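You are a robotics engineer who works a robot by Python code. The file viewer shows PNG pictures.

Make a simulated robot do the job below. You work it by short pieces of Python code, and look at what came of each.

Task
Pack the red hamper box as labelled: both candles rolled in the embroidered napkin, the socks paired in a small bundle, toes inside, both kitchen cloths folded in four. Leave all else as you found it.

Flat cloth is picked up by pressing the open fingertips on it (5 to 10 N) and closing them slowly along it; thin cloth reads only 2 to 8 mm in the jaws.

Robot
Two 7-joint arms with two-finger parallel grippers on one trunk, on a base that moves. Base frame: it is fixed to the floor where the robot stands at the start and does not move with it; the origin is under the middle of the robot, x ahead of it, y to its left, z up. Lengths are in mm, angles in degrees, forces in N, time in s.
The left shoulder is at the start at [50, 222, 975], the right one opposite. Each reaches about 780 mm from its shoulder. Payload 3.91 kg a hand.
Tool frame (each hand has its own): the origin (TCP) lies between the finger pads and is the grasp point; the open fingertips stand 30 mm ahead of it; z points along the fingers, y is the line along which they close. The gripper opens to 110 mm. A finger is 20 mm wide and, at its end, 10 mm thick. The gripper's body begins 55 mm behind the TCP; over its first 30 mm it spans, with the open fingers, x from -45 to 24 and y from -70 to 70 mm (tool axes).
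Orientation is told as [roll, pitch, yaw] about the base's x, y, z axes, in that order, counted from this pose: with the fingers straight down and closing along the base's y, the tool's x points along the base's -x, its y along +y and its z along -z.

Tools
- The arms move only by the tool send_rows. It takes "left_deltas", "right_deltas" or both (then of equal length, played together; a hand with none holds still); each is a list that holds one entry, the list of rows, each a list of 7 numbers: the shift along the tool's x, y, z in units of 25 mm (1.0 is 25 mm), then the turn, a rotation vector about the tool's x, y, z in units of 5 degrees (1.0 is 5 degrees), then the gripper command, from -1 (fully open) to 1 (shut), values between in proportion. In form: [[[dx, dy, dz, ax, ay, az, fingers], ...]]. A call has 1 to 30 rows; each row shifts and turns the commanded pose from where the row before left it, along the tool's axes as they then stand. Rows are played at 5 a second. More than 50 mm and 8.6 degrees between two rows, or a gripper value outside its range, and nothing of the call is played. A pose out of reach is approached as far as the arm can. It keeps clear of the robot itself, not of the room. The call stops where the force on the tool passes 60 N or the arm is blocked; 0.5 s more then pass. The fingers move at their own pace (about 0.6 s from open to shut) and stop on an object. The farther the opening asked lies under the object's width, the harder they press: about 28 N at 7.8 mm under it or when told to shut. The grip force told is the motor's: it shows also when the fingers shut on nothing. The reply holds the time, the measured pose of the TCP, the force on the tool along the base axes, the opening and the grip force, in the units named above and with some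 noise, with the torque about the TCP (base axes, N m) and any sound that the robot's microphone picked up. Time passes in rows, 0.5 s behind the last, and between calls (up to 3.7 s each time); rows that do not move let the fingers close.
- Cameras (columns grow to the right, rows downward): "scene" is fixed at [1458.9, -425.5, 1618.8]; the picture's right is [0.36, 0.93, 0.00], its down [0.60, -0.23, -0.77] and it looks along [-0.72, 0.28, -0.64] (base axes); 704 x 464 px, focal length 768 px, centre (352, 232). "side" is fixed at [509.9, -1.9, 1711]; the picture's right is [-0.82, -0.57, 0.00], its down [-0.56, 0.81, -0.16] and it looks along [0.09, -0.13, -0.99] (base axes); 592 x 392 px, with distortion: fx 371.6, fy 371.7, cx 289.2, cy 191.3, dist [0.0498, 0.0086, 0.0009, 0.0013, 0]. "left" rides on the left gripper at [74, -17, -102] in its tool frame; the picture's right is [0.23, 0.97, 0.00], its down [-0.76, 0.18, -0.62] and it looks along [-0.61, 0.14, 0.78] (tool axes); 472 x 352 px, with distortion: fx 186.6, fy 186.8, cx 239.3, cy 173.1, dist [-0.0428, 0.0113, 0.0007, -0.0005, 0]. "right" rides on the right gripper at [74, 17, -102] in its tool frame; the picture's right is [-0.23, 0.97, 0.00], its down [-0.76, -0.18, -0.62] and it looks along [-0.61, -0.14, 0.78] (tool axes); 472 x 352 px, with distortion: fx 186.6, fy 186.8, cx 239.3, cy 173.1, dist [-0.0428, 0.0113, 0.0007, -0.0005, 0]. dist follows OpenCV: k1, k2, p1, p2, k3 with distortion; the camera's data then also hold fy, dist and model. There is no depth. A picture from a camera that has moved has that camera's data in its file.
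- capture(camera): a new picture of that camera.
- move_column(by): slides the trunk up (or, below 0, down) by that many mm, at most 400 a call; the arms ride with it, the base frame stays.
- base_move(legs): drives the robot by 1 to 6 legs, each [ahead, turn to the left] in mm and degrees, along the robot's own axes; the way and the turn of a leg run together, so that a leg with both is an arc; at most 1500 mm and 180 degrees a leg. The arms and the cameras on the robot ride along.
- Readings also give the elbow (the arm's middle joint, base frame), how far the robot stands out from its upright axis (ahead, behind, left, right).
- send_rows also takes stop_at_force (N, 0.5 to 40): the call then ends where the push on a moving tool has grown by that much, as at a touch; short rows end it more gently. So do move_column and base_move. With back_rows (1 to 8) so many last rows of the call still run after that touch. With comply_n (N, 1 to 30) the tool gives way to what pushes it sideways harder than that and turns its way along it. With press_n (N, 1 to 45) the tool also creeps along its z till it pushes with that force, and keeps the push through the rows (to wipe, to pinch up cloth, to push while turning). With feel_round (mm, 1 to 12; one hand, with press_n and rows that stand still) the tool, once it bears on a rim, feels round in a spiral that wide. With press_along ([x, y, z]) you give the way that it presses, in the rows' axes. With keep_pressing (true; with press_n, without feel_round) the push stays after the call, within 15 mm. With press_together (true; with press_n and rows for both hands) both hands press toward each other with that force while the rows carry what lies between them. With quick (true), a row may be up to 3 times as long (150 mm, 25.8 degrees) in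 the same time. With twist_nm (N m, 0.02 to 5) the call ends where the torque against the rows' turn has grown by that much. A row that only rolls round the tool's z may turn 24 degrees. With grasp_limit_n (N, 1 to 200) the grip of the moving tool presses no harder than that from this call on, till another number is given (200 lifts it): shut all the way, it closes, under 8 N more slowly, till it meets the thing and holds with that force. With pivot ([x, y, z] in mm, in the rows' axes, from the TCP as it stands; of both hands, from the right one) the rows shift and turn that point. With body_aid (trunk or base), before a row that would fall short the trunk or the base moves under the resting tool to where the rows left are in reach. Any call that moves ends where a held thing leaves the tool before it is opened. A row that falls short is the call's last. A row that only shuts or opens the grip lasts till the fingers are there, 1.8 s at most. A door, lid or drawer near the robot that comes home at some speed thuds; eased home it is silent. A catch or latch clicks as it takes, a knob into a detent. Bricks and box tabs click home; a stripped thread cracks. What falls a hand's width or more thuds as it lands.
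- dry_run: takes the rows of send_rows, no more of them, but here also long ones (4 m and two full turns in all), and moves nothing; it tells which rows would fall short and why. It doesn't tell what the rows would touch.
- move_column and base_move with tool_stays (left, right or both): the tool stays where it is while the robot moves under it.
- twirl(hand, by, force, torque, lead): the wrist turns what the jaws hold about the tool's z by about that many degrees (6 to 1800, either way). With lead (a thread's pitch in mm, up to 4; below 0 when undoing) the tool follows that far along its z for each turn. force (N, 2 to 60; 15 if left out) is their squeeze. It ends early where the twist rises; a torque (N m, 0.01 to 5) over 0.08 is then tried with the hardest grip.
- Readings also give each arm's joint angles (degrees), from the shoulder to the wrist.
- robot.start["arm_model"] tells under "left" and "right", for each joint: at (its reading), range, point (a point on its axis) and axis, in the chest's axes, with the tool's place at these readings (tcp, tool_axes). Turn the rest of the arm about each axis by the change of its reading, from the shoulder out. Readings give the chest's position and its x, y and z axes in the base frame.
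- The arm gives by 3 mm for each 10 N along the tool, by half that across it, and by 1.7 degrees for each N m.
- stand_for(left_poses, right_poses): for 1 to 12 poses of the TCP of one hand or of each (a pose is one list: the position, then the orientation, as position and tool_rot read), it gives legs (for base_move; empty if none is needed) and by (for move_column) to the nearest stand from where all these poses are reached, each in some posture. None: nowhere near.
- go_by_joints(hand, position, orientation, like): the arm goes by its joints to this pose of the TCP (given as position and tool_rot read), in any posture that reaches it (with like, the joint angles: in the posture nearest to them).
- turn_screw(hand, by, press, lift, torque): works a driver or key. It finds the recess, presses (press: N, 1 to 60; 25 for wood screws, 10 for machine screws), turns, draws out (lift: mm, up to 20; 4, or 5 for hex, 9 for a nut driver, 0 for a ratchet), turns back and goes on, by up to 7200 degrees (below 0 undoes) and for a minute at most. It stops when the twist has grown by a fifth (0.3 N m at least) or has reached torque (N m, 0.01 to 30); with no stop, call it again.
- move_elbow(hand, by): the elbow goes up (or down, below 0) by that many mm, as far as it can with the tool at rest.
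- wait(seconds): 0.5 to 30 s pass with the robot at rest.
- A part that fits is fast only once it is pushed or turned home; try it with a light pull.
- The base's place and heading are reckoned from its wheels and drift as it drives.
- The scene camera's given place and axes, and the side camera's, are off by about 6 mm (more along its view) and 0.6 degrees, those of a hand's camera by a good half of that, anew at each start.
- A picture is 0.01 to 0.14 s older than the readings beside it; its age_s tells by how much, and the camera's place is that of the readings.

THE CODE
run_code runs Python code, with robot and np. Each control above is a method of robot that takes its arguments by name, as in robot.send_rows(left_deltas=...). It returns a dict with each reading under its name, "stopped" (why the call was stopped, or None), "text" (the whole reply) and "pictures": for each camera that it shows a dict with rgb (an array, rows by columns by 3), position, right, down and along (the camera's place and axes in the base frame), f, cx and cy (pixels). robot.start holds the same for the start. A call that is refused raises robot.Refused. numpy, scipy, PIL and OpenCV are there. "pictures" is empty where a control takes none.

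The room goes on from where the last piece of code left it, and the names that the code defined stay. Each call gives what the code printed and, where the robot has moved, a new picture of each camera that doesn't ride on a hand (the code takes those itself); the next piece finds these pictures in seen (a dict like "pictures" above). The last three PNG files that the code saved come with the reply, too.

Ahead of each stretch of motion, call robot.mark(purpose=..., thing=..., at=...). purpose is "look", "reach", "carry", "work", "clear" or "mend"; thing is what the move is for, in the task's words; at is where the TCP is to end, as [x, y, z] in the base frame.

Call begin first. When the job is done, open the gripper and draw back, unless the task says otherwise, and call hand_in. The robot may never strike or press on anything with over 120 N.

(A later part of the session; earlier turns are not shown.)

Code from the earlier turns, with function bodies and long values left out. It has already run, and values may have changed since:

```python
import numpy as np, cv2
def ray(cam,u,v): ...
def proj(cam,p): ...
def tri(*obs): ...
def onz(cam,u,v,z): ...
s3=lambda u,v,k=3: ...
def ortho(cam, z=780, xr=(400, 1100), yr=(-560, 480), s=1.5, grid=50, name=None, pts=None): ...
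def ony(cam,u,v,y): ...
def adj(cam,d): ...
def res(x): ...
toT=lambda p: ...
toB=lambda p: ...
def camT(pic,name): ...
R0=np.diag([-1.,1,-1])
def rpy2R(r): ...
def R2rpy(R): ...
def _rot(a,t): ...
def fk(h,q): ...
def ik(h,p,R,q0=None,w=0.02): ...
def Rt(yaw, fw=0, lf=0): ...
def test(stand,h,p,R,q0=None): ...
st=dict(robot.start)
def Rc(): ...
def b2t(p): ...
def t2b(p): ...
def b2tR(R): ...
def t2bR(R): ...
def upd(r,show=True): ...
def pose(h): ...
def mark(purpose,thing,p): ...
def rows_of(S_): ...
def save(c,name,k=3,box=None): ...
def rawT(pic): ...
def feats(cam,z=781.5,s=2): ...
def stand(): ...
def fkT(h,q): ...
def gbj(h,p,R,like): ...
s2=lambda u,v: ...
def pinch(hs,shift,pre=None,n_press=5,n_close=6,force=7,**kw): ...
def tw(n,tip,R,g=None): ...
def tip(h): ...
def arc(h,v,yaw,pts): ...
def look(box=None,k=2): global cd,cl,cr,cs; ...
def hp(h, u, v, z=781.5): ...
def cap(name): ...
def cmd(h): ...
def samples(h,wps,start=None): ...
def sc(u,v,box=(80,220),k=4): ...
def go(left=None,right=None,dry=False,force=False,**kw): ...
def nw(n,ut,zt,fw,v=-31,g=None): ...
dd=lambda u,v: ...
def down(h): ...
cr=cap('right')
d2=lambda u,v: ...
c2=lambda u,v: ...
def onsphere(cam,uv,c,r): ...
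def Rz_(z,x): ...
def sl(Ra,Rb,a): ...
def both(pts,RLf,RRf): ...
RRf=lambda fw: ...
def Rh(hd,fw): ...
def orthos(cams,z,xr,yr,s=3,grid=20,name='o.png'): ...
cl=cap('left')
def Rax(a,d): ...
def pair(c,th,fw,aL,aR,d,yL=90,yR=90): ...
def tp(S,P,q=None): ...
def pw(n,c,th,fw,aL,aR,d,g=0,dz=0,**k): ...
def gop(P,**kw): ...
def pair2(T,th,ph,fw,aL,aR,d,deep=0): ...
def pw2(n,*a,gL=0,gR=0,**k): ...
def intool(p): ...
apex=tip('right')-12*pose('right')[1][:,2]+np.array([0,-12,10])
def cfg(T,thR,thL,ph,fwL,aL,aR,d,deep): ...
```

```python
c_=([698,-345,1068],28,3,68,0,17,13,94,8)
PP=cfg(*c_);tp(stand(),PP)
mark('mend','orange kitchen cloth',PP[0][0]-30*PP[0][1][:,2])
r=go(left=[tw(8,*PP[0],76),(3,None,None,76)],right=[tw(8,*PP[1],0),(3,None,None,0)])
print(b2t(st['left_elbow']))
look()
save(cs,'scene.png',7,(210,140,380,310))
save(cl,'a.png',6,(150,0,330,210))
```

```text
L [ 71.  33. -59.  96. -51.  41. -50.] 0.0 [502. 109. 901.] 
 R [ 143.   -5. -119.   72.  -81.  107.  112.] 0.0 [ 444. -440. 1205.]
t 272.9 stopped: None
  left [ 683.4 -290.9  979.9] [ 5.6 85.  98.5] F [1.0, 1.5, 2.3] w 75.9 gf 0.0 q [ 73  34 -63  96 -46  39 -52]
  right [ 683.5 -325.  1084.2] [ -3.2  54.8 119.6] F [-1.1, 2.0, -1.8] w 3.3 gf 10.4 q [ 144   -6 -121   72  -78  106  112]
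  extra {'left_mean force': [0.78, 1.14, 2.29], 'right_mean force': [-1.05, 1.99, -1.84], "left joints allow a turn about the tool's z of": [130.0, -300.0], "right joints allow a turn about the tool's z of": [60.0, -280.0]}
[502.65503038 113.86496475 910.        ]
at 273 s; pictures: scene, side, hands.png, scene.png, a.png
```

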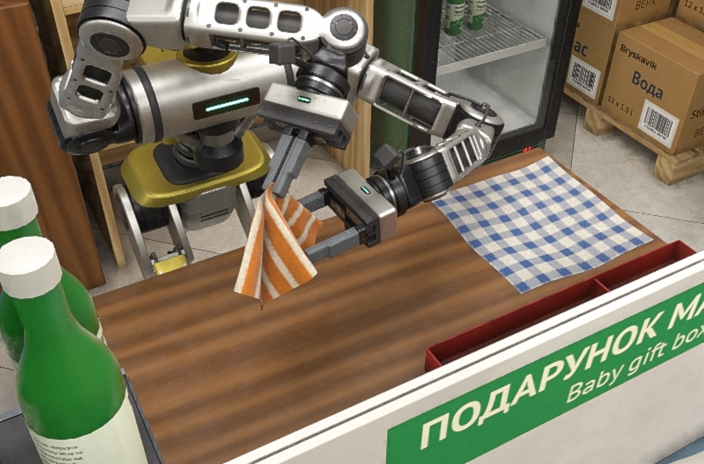

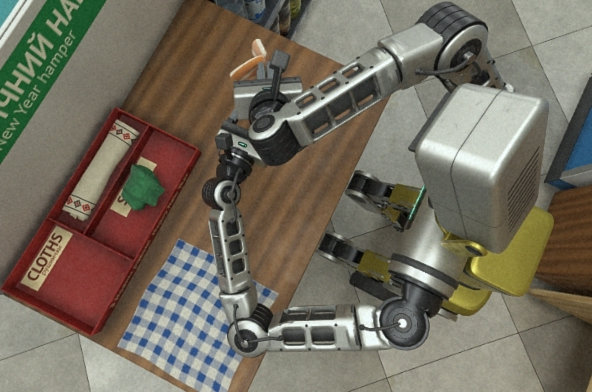

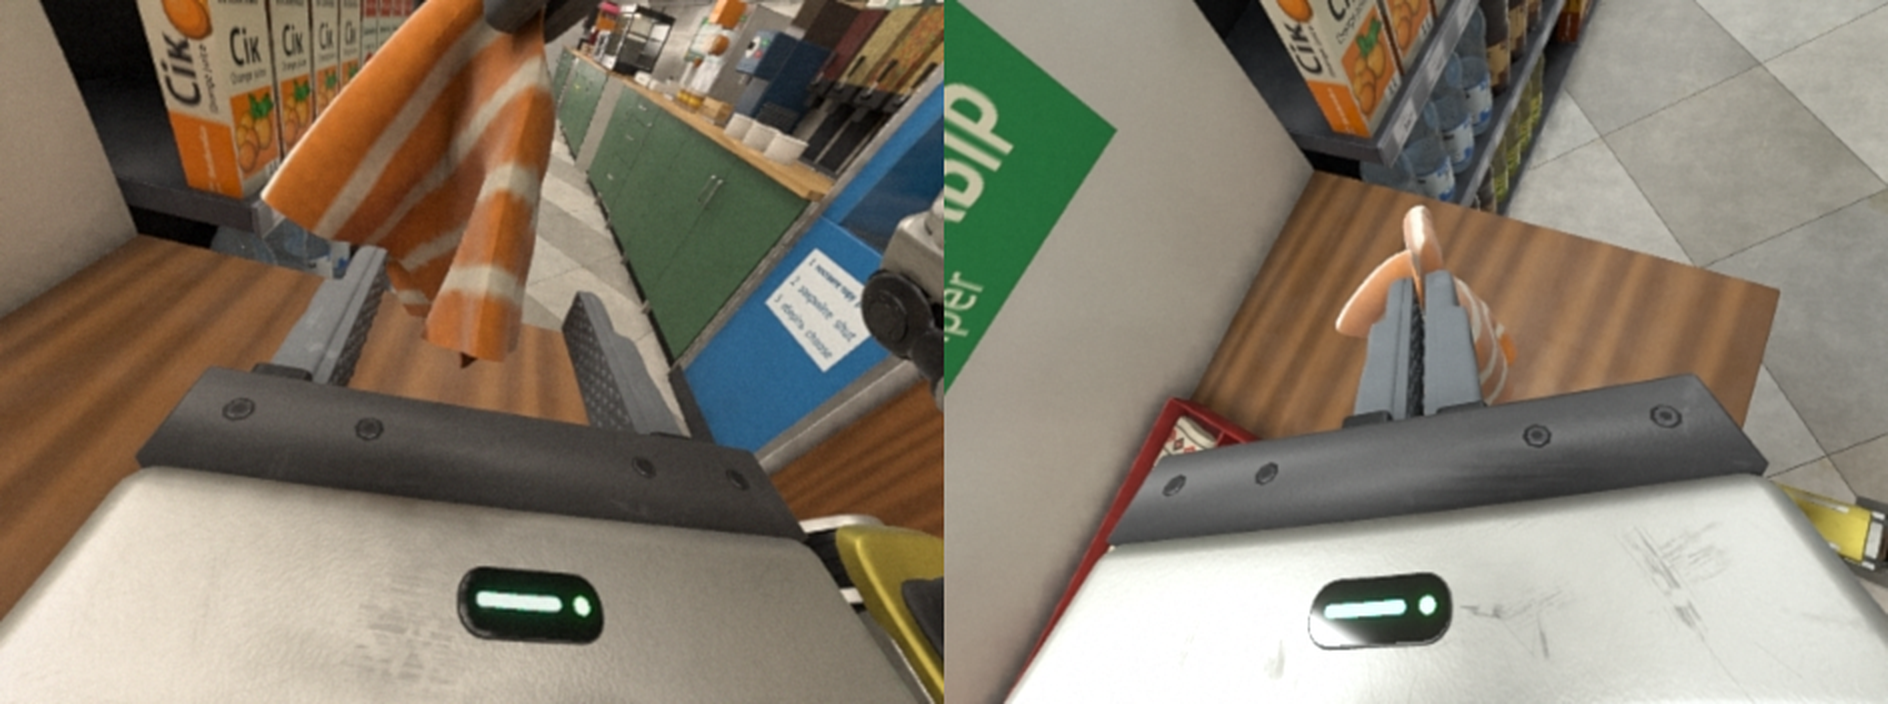

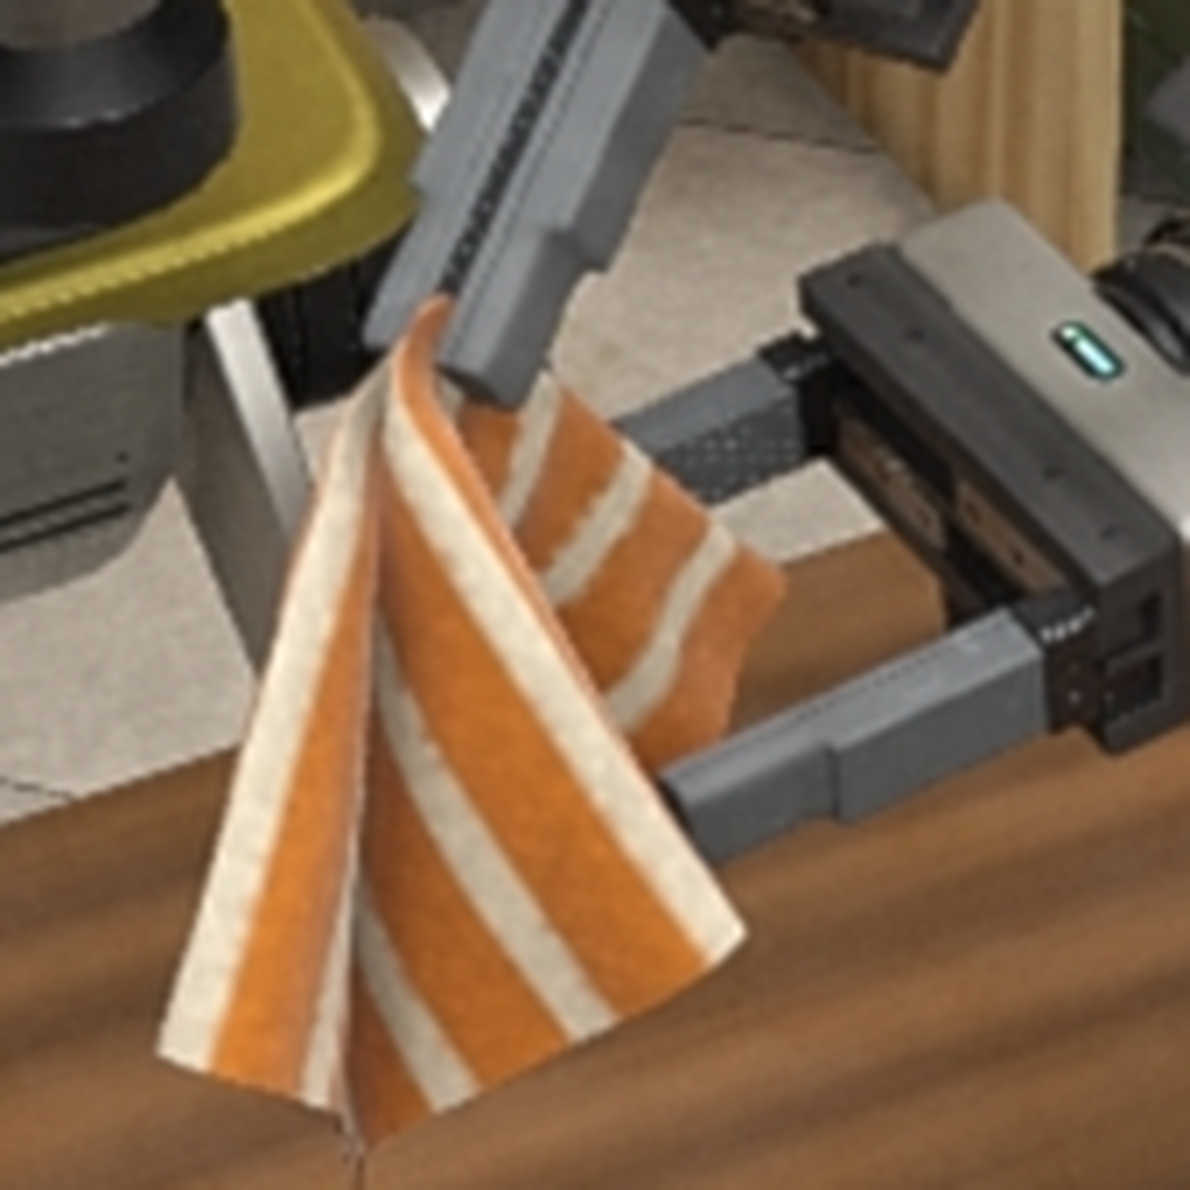

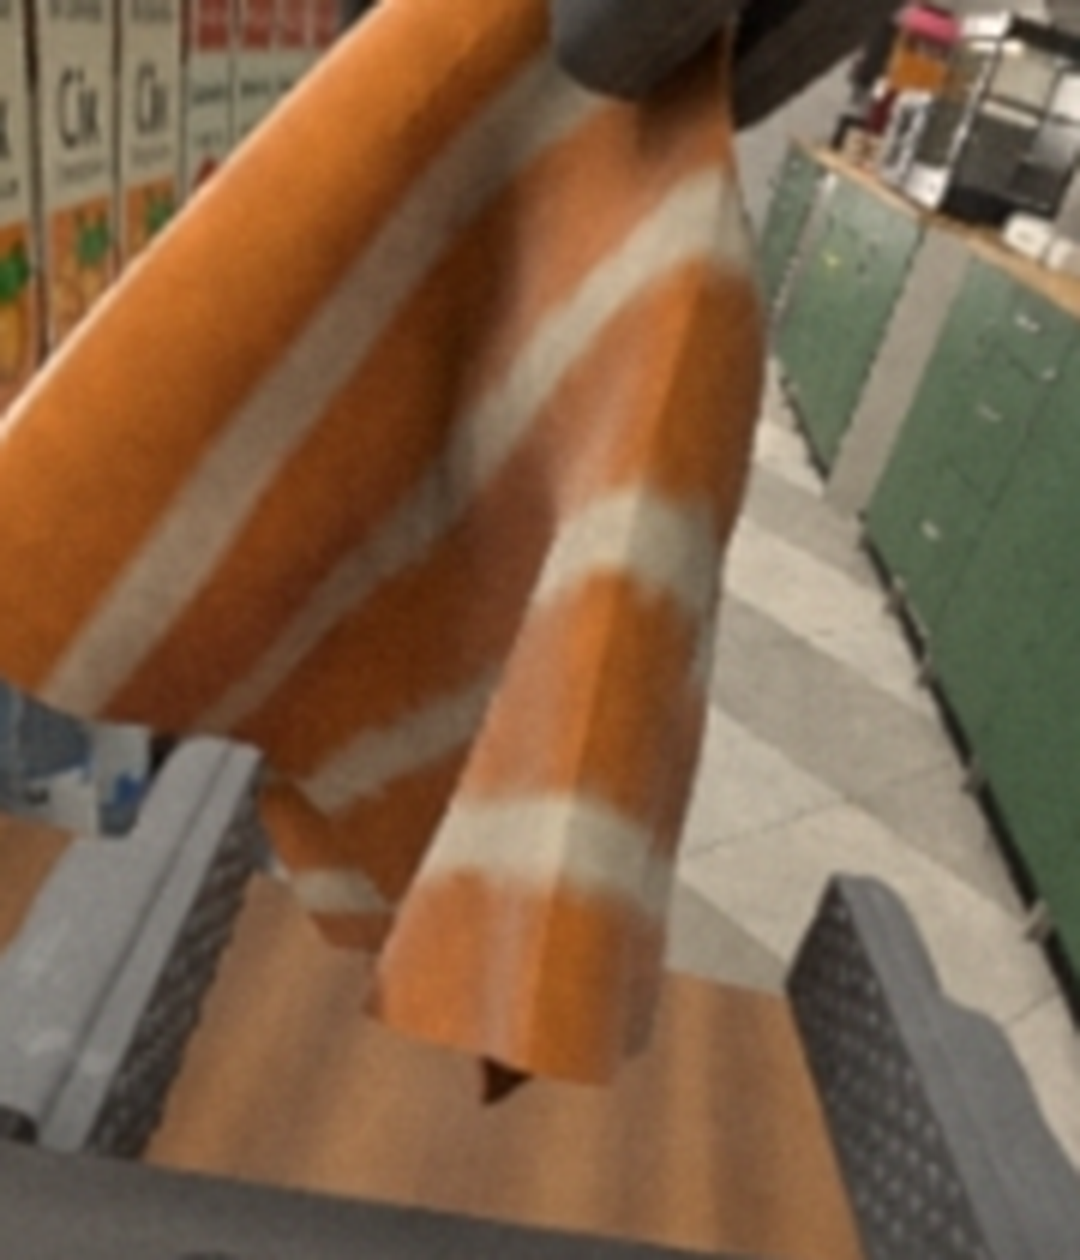

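```python
look()
pL,RLc=pose('left')
p_,e=tri((cl,150+520/6,1070/6),(cs,210+785/7,140+578/7));print('outer ridge end',p_.round(),e,intool(p_),np.linalg.norm(p_-tip('right')).round())
p_,e=tri((cl,150+560/6,830/6),(cs,210+728/7,140+535/7));print('stripe',p_.round(),e,intool(p_),np.linalg.norm(p_-tip('right')).round())
o,d=ray(cl,150+488/6,1100/6)
for s in range(120,260,10):
    q=o+s*d;print(s,q.round(),intool(q),round(np.linalg.norm(q-tip('right'))),proj(cs,q[None])[0].round())
save(cl,'a.png',12,(190,130,280,200))
save(cs,'scene.png',10,(270,190,350,290))
```

```text
outer ridge end [ 685. -275.  984.] [0.4, 0.4] [  2.9  -2.7 -46. ] 109.0
stripe [ 688. -289. 1003.] [1.7, 1.7] [ 22.5  -4.3 -34. ] 86.0
120 [ 687. -279.  975.] [ -5.4  -4.  -41.4] 114 [320. 229.]
130 [ 686. -286.  968.] [-12.   -2.9 -33.9] 116 [315. 234.]
140 [ 685. -293.  961.] [-18.5  -1.8 -26.4] 119 [310. 240.]
150 [ 684. -300.  954.] [-25.1  -0.7 -19. ] 123 [305. 245.]
160 [ 684. -307.  947.] [-31.7   0.4 -11.5] 127 [301. 250.]
170 [ 683. -314.  940.] [-38.2   1.5  -4. ] 132 [296. 256.]
180 [ 682. -320.  932.] [-44.8   2.6   3.4] 138 [291. 261.]
190 [ 681. -327.  925.] [-51.4   3.7  10.9] 144 [286. 266.]
200 [ 680. -334.  918.] [-57.9   4.8  18.3] 150 [282. 272.]
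210 [ 680. -341.  911.] [-64.5   5.9  25.8] 157 [277. 277.]
220 [ 679. -348.  904.] [-71.1   7.   33.3] 164 [272. 282.]
230 [ 678. -355.  896.] [-77.6   8.1  40.7] 172 [268. 287.]
240 [ 677. -362.  889.] [-84.2   9.2  48.2] 179 [263. 292.]
250 [ 676. -369.  882.] [-90.8  10.3  55.7] 187 [259. 297.]
at 273 s; pictures: hands.png, a.png, scene.png
```

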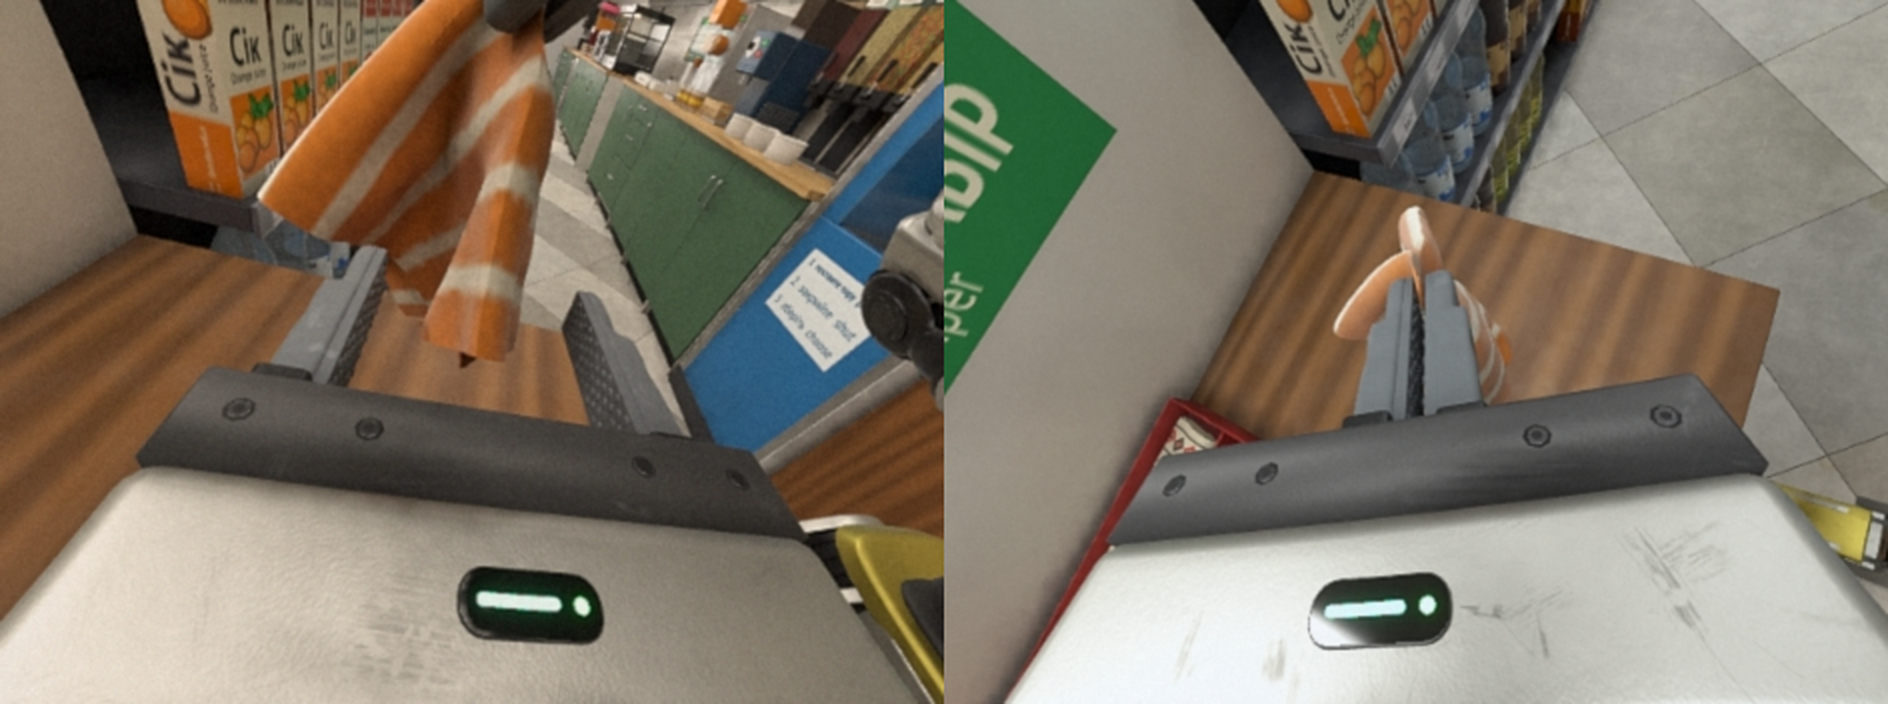

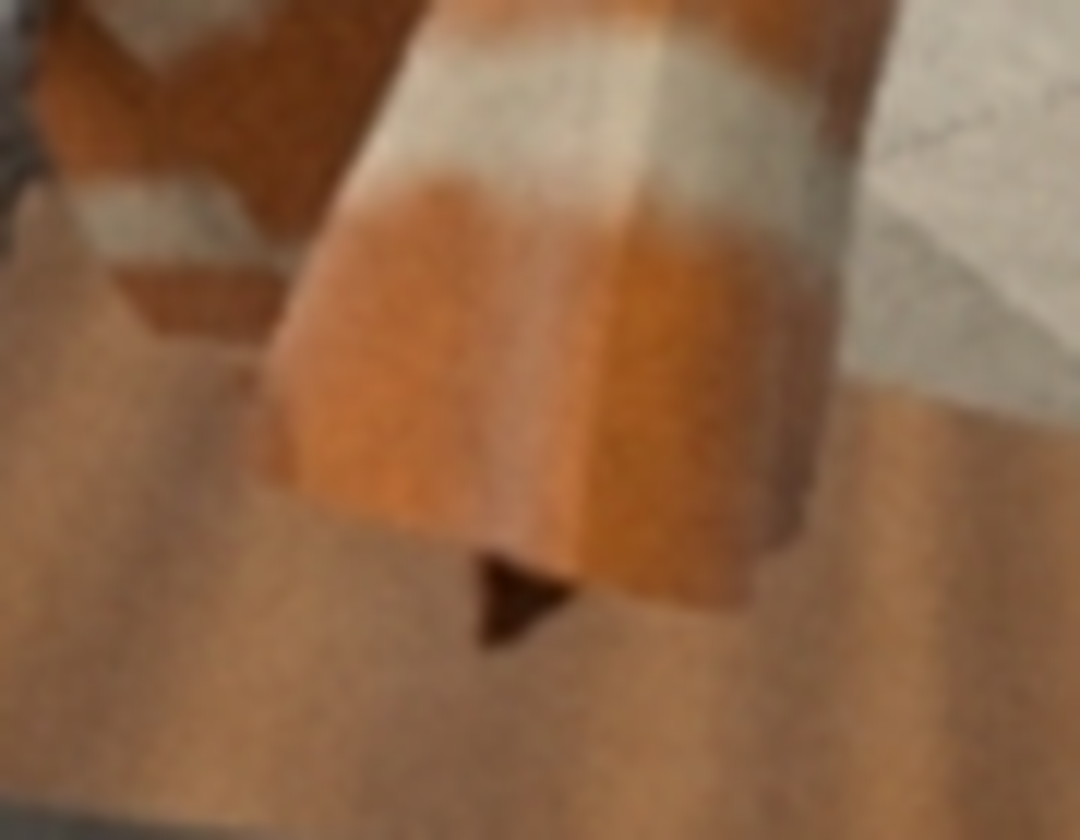

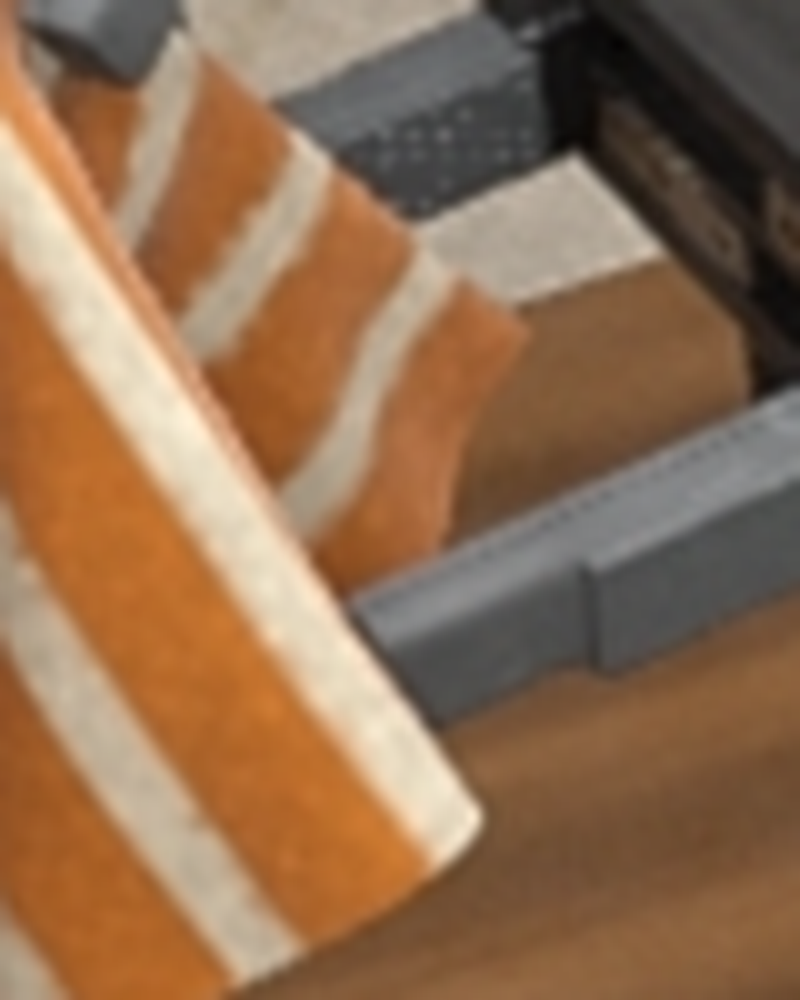

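```python
Ra=pose('right')[1];Rf=Rt(256,0,18)
WR=[tw(7,[695,-365,1062],Rt(160,16,-26),0),tw(8,[688,-378,1055],Rt(210,5,0),0),tw(8,[680,-380,1050],Rf,0),(5,None,None,0)]
RLs=Rt(90,0,-74)
WL=[tw(6,[682,-250,985],Rt(90,0,-78),76),tw(6,[680,-250,992],RLs,76)]
qL=np.array(st['left_joint angles']);qR=np.array(st['right_joint angles'])
print(test(stand(),'left',np.array([680,-250,992])-30*RLs[:,2],RLs,qL))
print(test(stand(),'right',np.array([680,-380,1050])-30*Rf[:,2],Rf,qR))
go(left=WL,right=WR,dry=True)
mark('mend','orange kitchen cloth',np.array([680,-380,1050])-30*Rf[:,2])
r=go(left=WL,right=WR)
look()
save(cs,'scene.png',6,(160,140,380,340))
save(cl,'a.png',6,(150,0,330,210))
```

```text
(array([ 81.,  42., -63.,  93., -45.,  56., -49.]), np.float64(0.0), array([485., 147., 948.]))
(array([120.,  29., -83.,  67., -59., 106., -26.]), np.float64(0.0), array([ 491., -610., 1113.]))
every row is in reach
t 279.1 stopped: None
  left [ 679.7 -221.  1000.6] [-0.9 73.8 89.2] F [0.9, 2.1, 1.2] w 75.9 gf 0.1 q [ 82  43 -63  93 -44  56 -49]
  right [ 680.7 -389.3 1078.5] [  -4.4   17.3 -104.4] F [0.5, -0.4, -0.9] w 3.3 gf 10.7 q [124  29 -91  67 -54 103 -28]
  extra {'left_mean force': [1.12, 1.88, 1.18], 'right_mean force': [0.36, -0.8, -0.66], "left joints allow a turn about the tool's z of": [130.0, -280.0], "right joints allow a turn about the tool's z of": [220.0, -150.0]}
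at 279 s; pictures: scene, side, hands.png, scene.png, a.png
```

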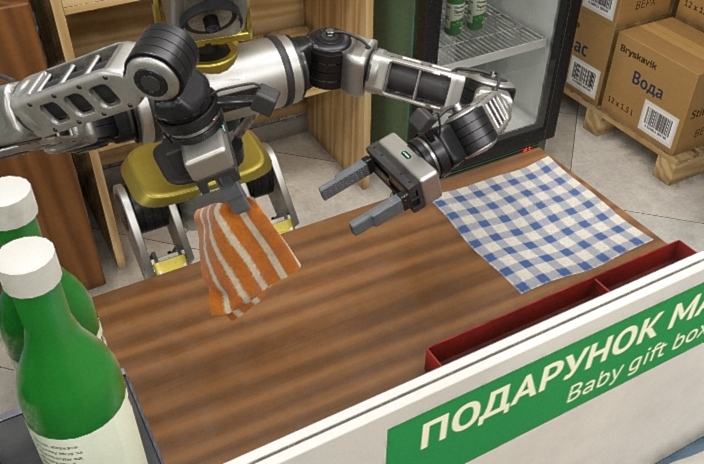

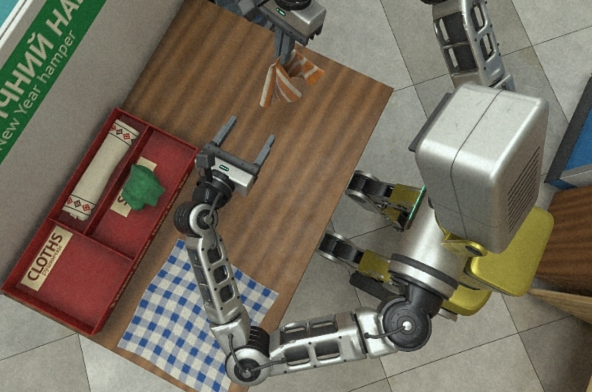

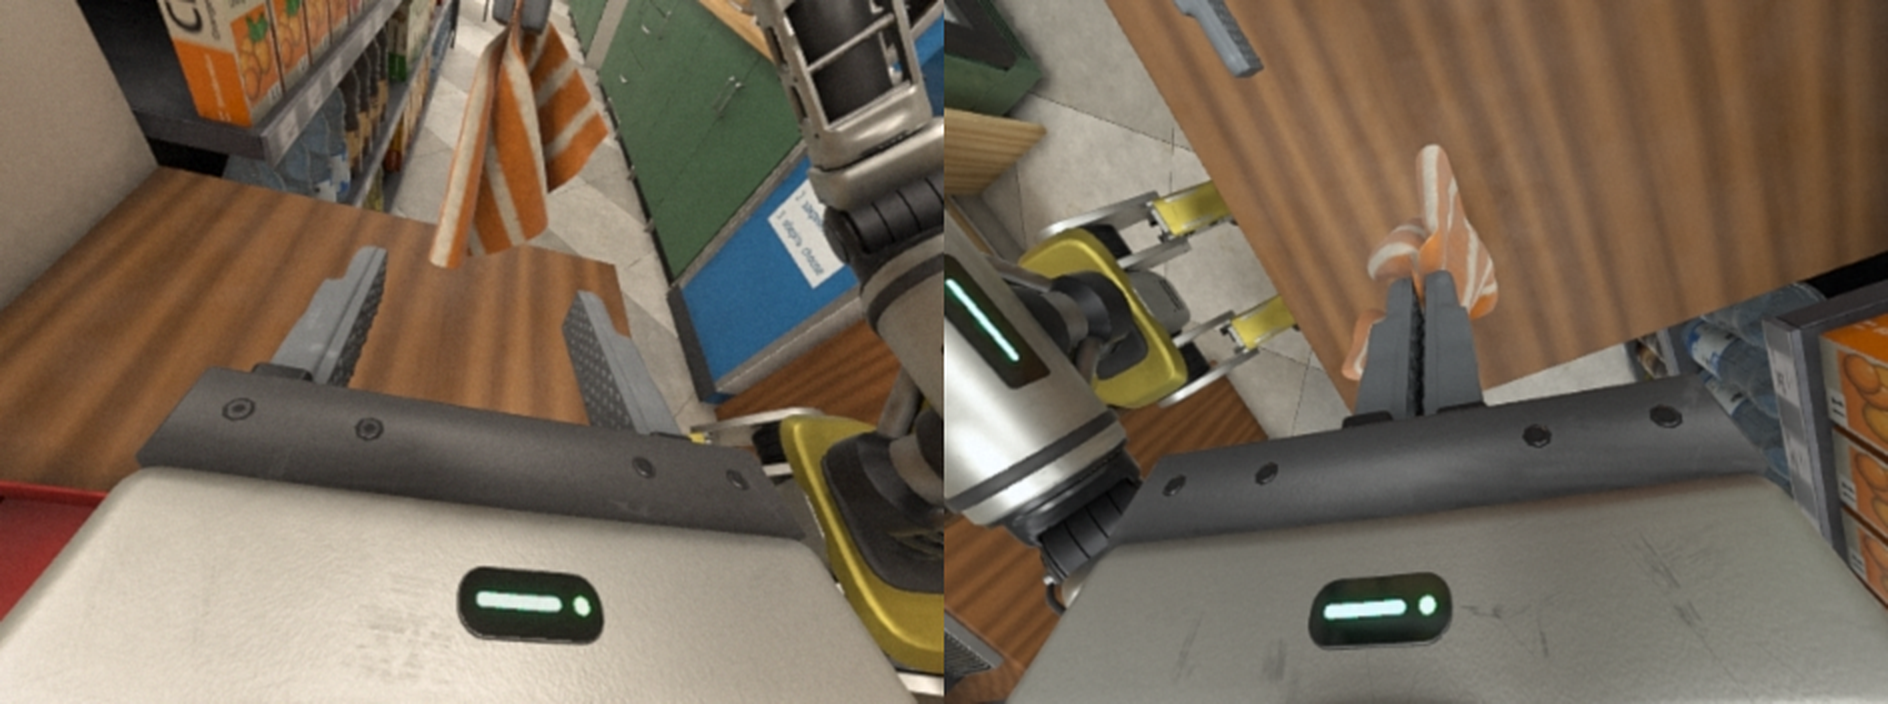

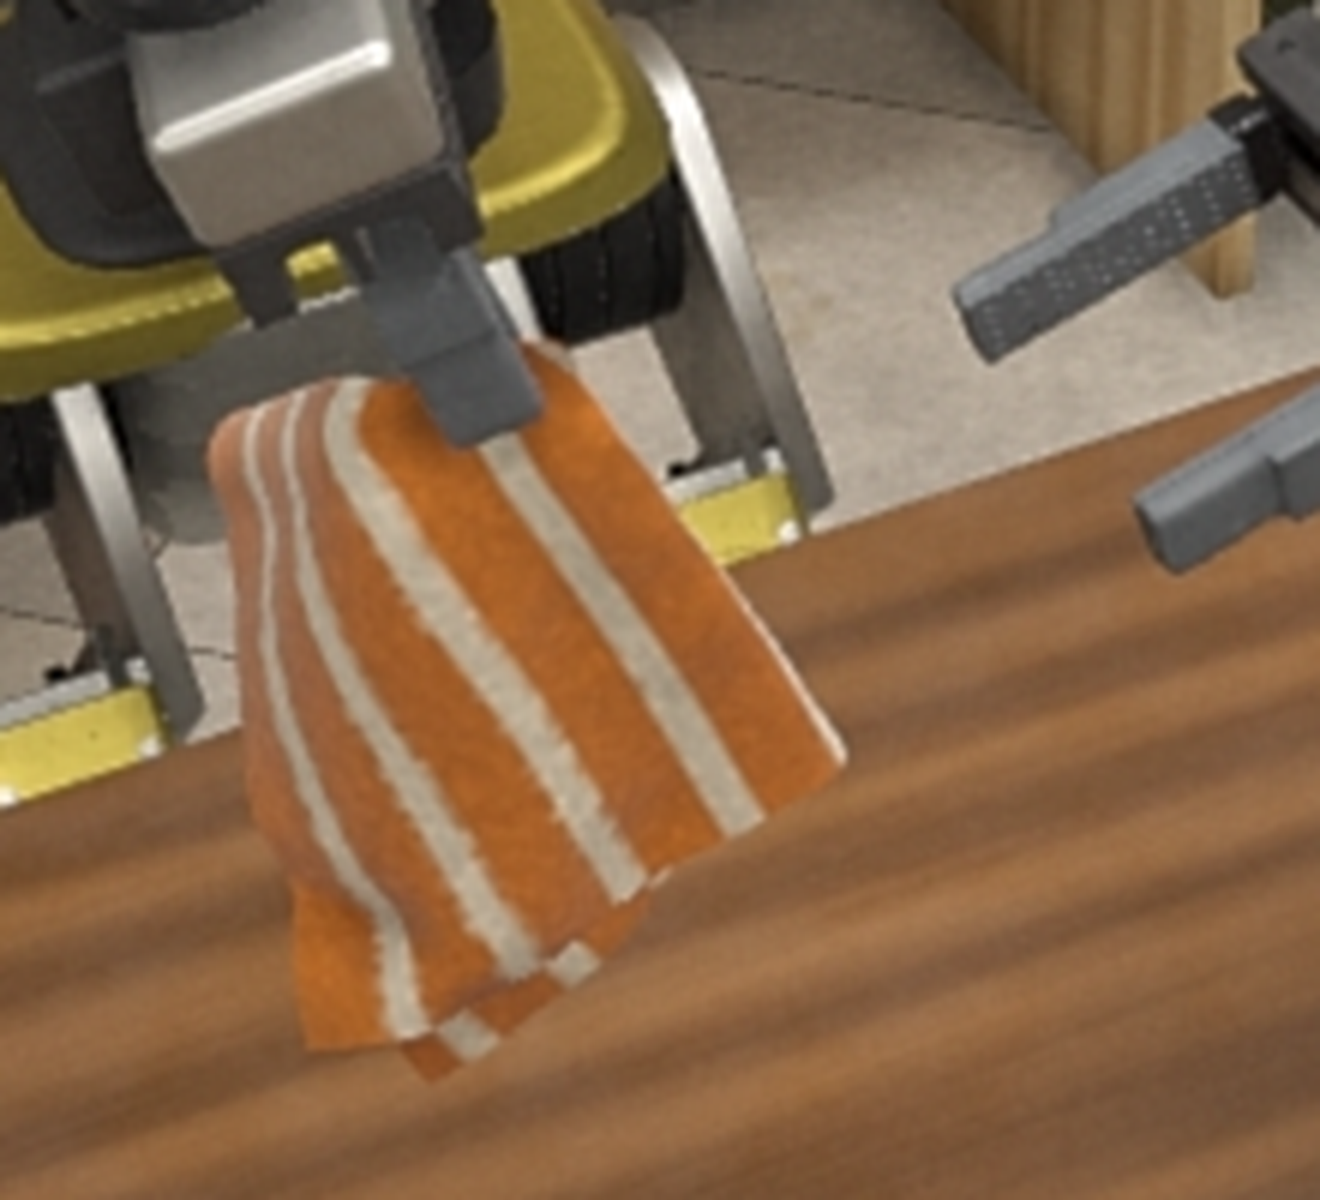

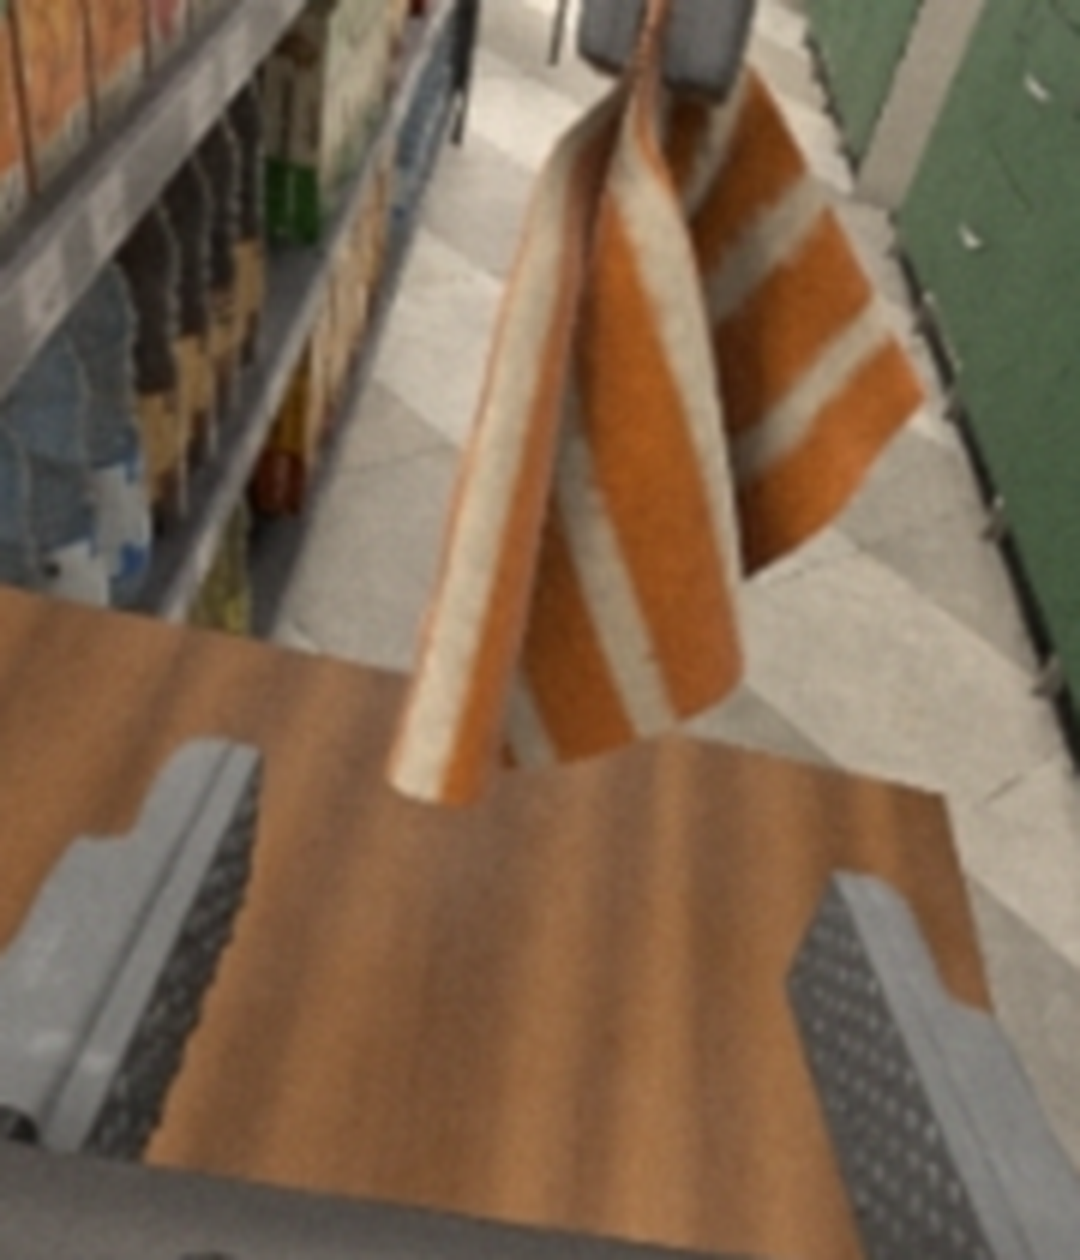

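```python
look()
save(cr,'b.png',8,(180,60,300,200))
save(cl,'a.png',7,(190,0,320,150))
save(cd,'c.png',10,(245,10,335,120))
```

```text
at 280 s; pictures: b.png, a.png, c.png
```

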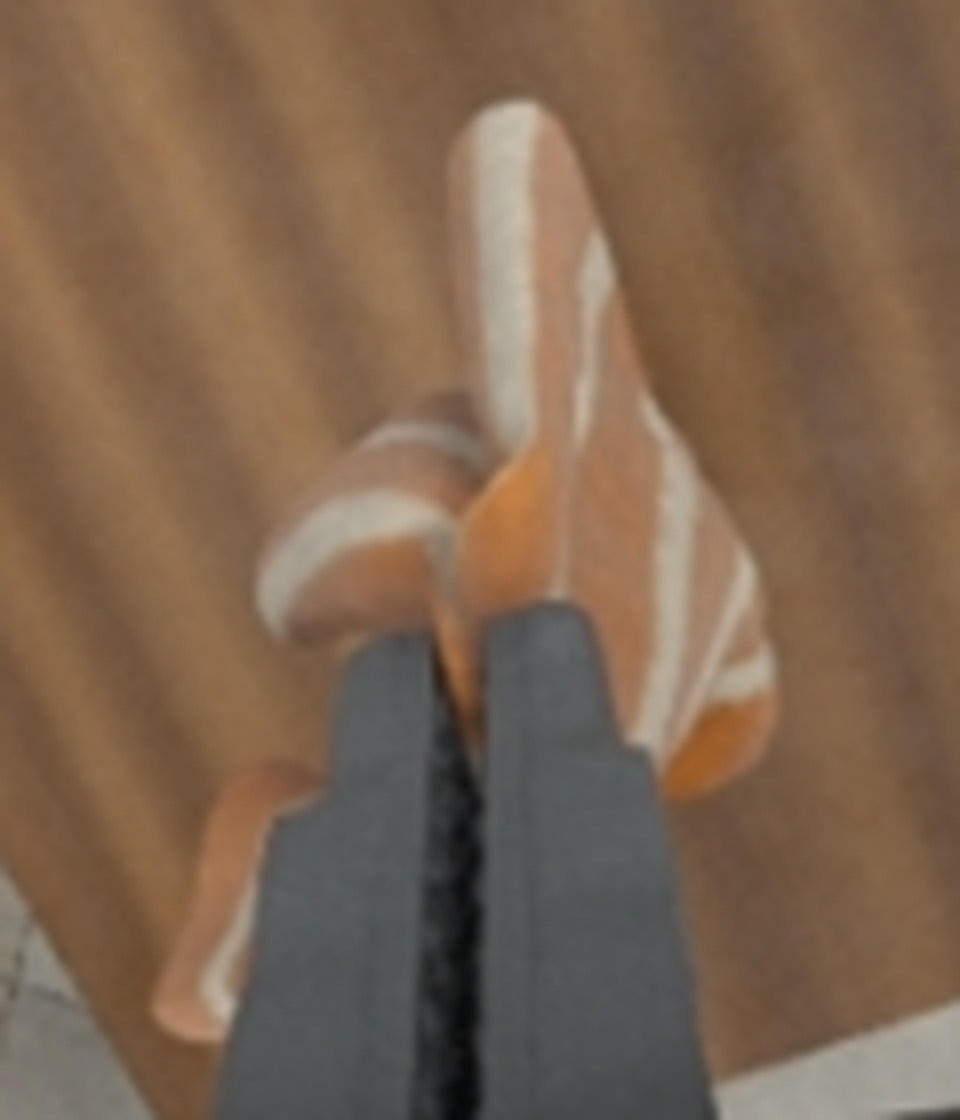

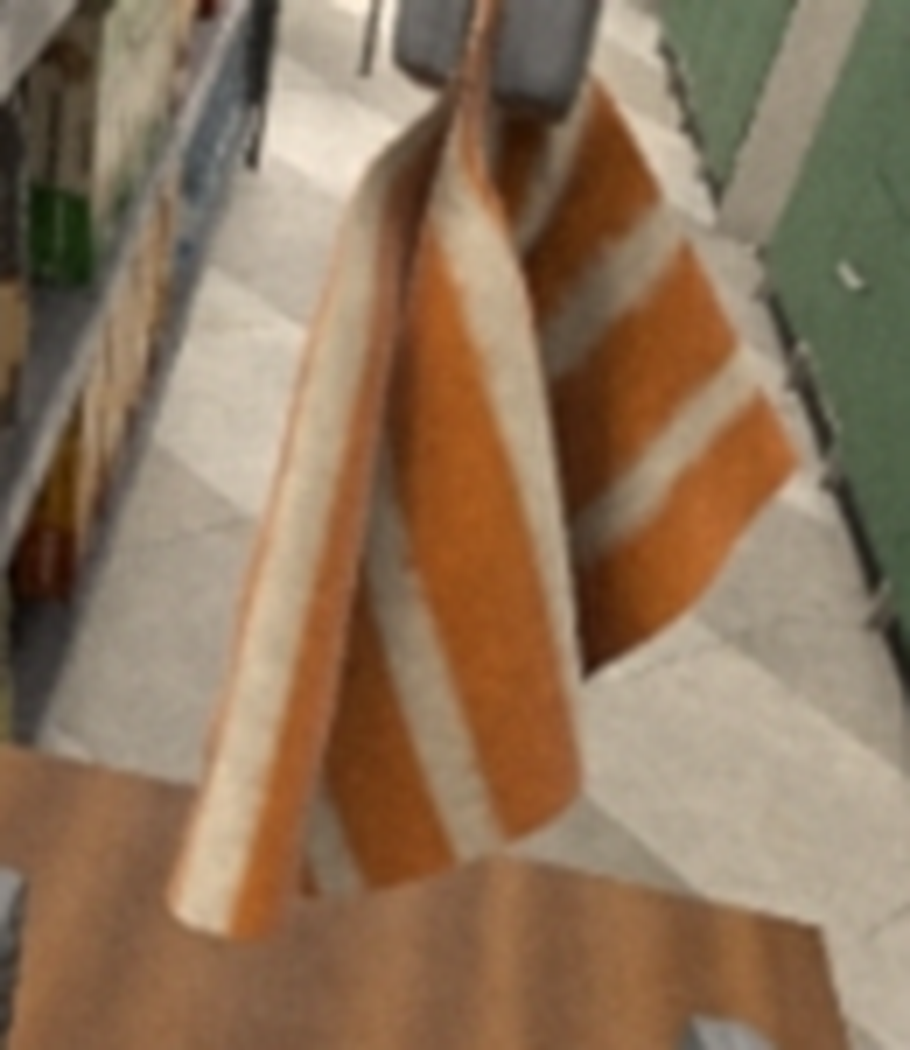

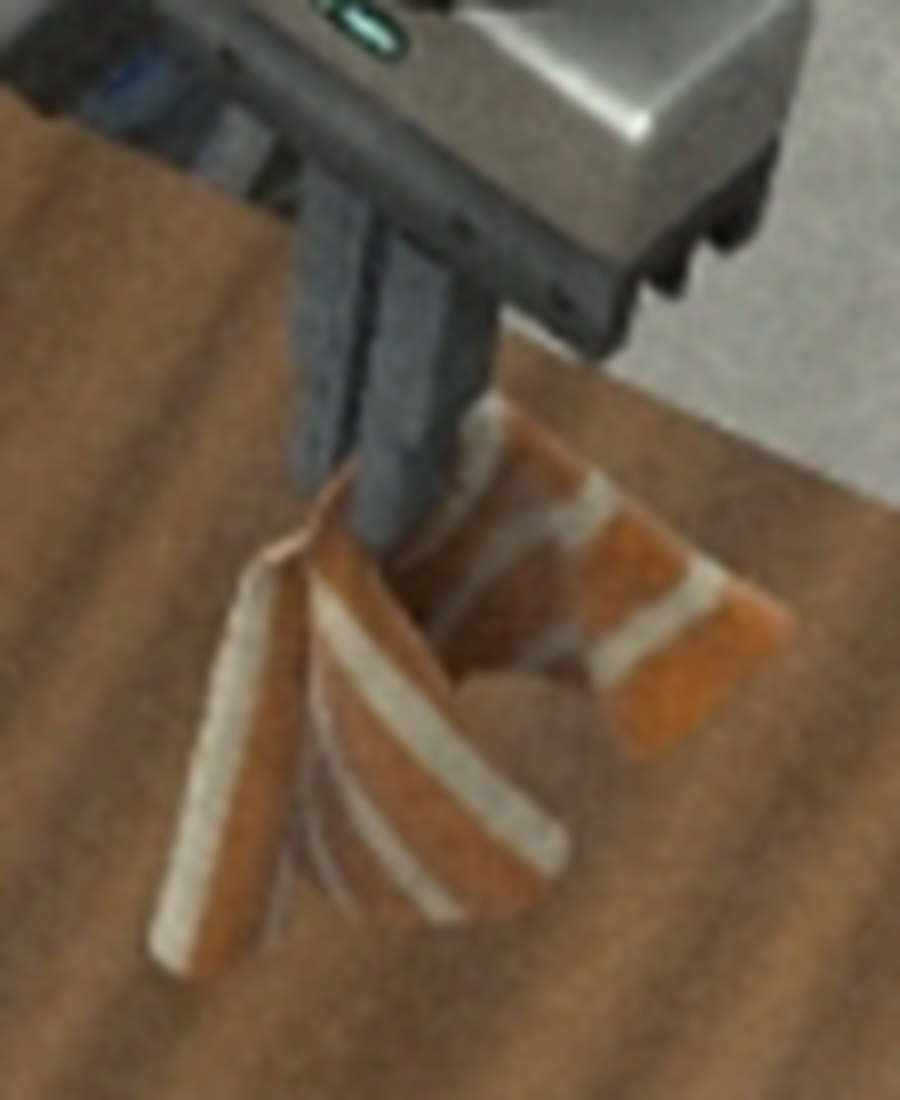

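```python
def zl(u,v,b,k): return (b[0]+(u+.5)/k-.5,b[1]+(v+.5)/k-.5)
A_=lambda u,v:(cl,*zl(u,v,(190,0),7));B_=lambda u,v:(cr,*zl(u,v,(180,60),8));C_=lambda u,v:(cd,*zl(u,v,(245,10),10))
for n,obs in [('far tip',[A_(200,925),B_(510,103),C_(168,965)]),('near tip',[A_(580,770),B_(268,625),C_(562,855)]),('far kink',[A_(385,190),B_(510,445),C_(262,565)]),('near kink',[A_(455,185),B_(440,520),C_(315,580)]),('ridge end',[A_(797,465),B_(175,1025),C_(793,625)])]:
    p_,e=tri(*obs);p2,e2=tri(*obs[:2]);print(n,p_.round(),e,p2.round(),e2)
print(tip('right'))
```

```text
far tip [ 699. -316.  941.] [0.2, 0.9, 1.1] [ 699. -316.  940.] [0.3, 0.3]
near tip [ 631. -371.  953.] [1.6, 2.4, 2.2] [ 629. -371.  951.] [1.5, 1.5]
far kink [ 693. -360. 1041.] [1.9, 1.9, 3.3] [ 691. -359. 1039.] [0.4, 0.4]
near kink [ 683. -363. 1042.] [1.1, 1.4, 2.0] [ 682. -363. 1041.] [0.5, 0.5]
ridge end [ 603. -416. 1000.] [2.0, 1.2, 2.5] [ 601. -417.  999.] [0.3, 0.3]
[ 680.65499213 -380.11108363 1049.94159351]
at 280 s; pictures: none, as the robot has not moved
```

```python
Rf2=Rax('z',-15)@Rf
RL1=Rax('z',7)@Rt(90,0,-72)
print(test(stand(),'left',np.array([687,-388,1008])-30*RL1[:,2],RL1,np.array(st['left_joint angles'])))
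mark('mend','orange kitchen cloth',np.array([687,-388,1008])-30*RL1[:,2])
WL=[tw(4,[680,-325,1020],RL1,70),tw(5,[686,-387,1008],RL1,64),(2,None,None,64)]
WR=[tw(4,[680,-380,1050],Rf2,0)]
r=go(left=WL,right=WR)
look()
save(cr,'b.png',7,(160,40,320,200))
save(cl,'a.png',5,(130,0,350,210))
save(cs,'scene.png',6,(170,150,350,340))
```

```text
(array([ 94.,  25., -77.,  90., -59.,  37., -27.]), np.float64(0.0), array([ 533.,   67., 1000.]))
t 282.1 stopped: None
  left [ 682.7 -359.2 1016.7] [ 0.8 72.1 97.9] F [1.2, 0.8, 2.5] w 62.9 gf 0.0 q [ 93  25 -75  91 -61  37 -26]
  right [ 677.5 -388.8 1078.5] [  -4.4   17.5 -119.4] F [-0.1, -0.7, -0.9] w 3.3 gf 10.9 q [126  31 -92  73 -55  98 -12]
  extra {'left_mean force': [1.21, 0.8, 2.65], 'right_mean force': [-0.09, -0.66, -0.88], "left joints allow a turn about the tool's z of": [150.0, -280.0], "right joints allow a turn about the tool's z of": [210.0, -160.0]}
at 282 s; pictures: scene, side, b.png, a.png, scene.png
```

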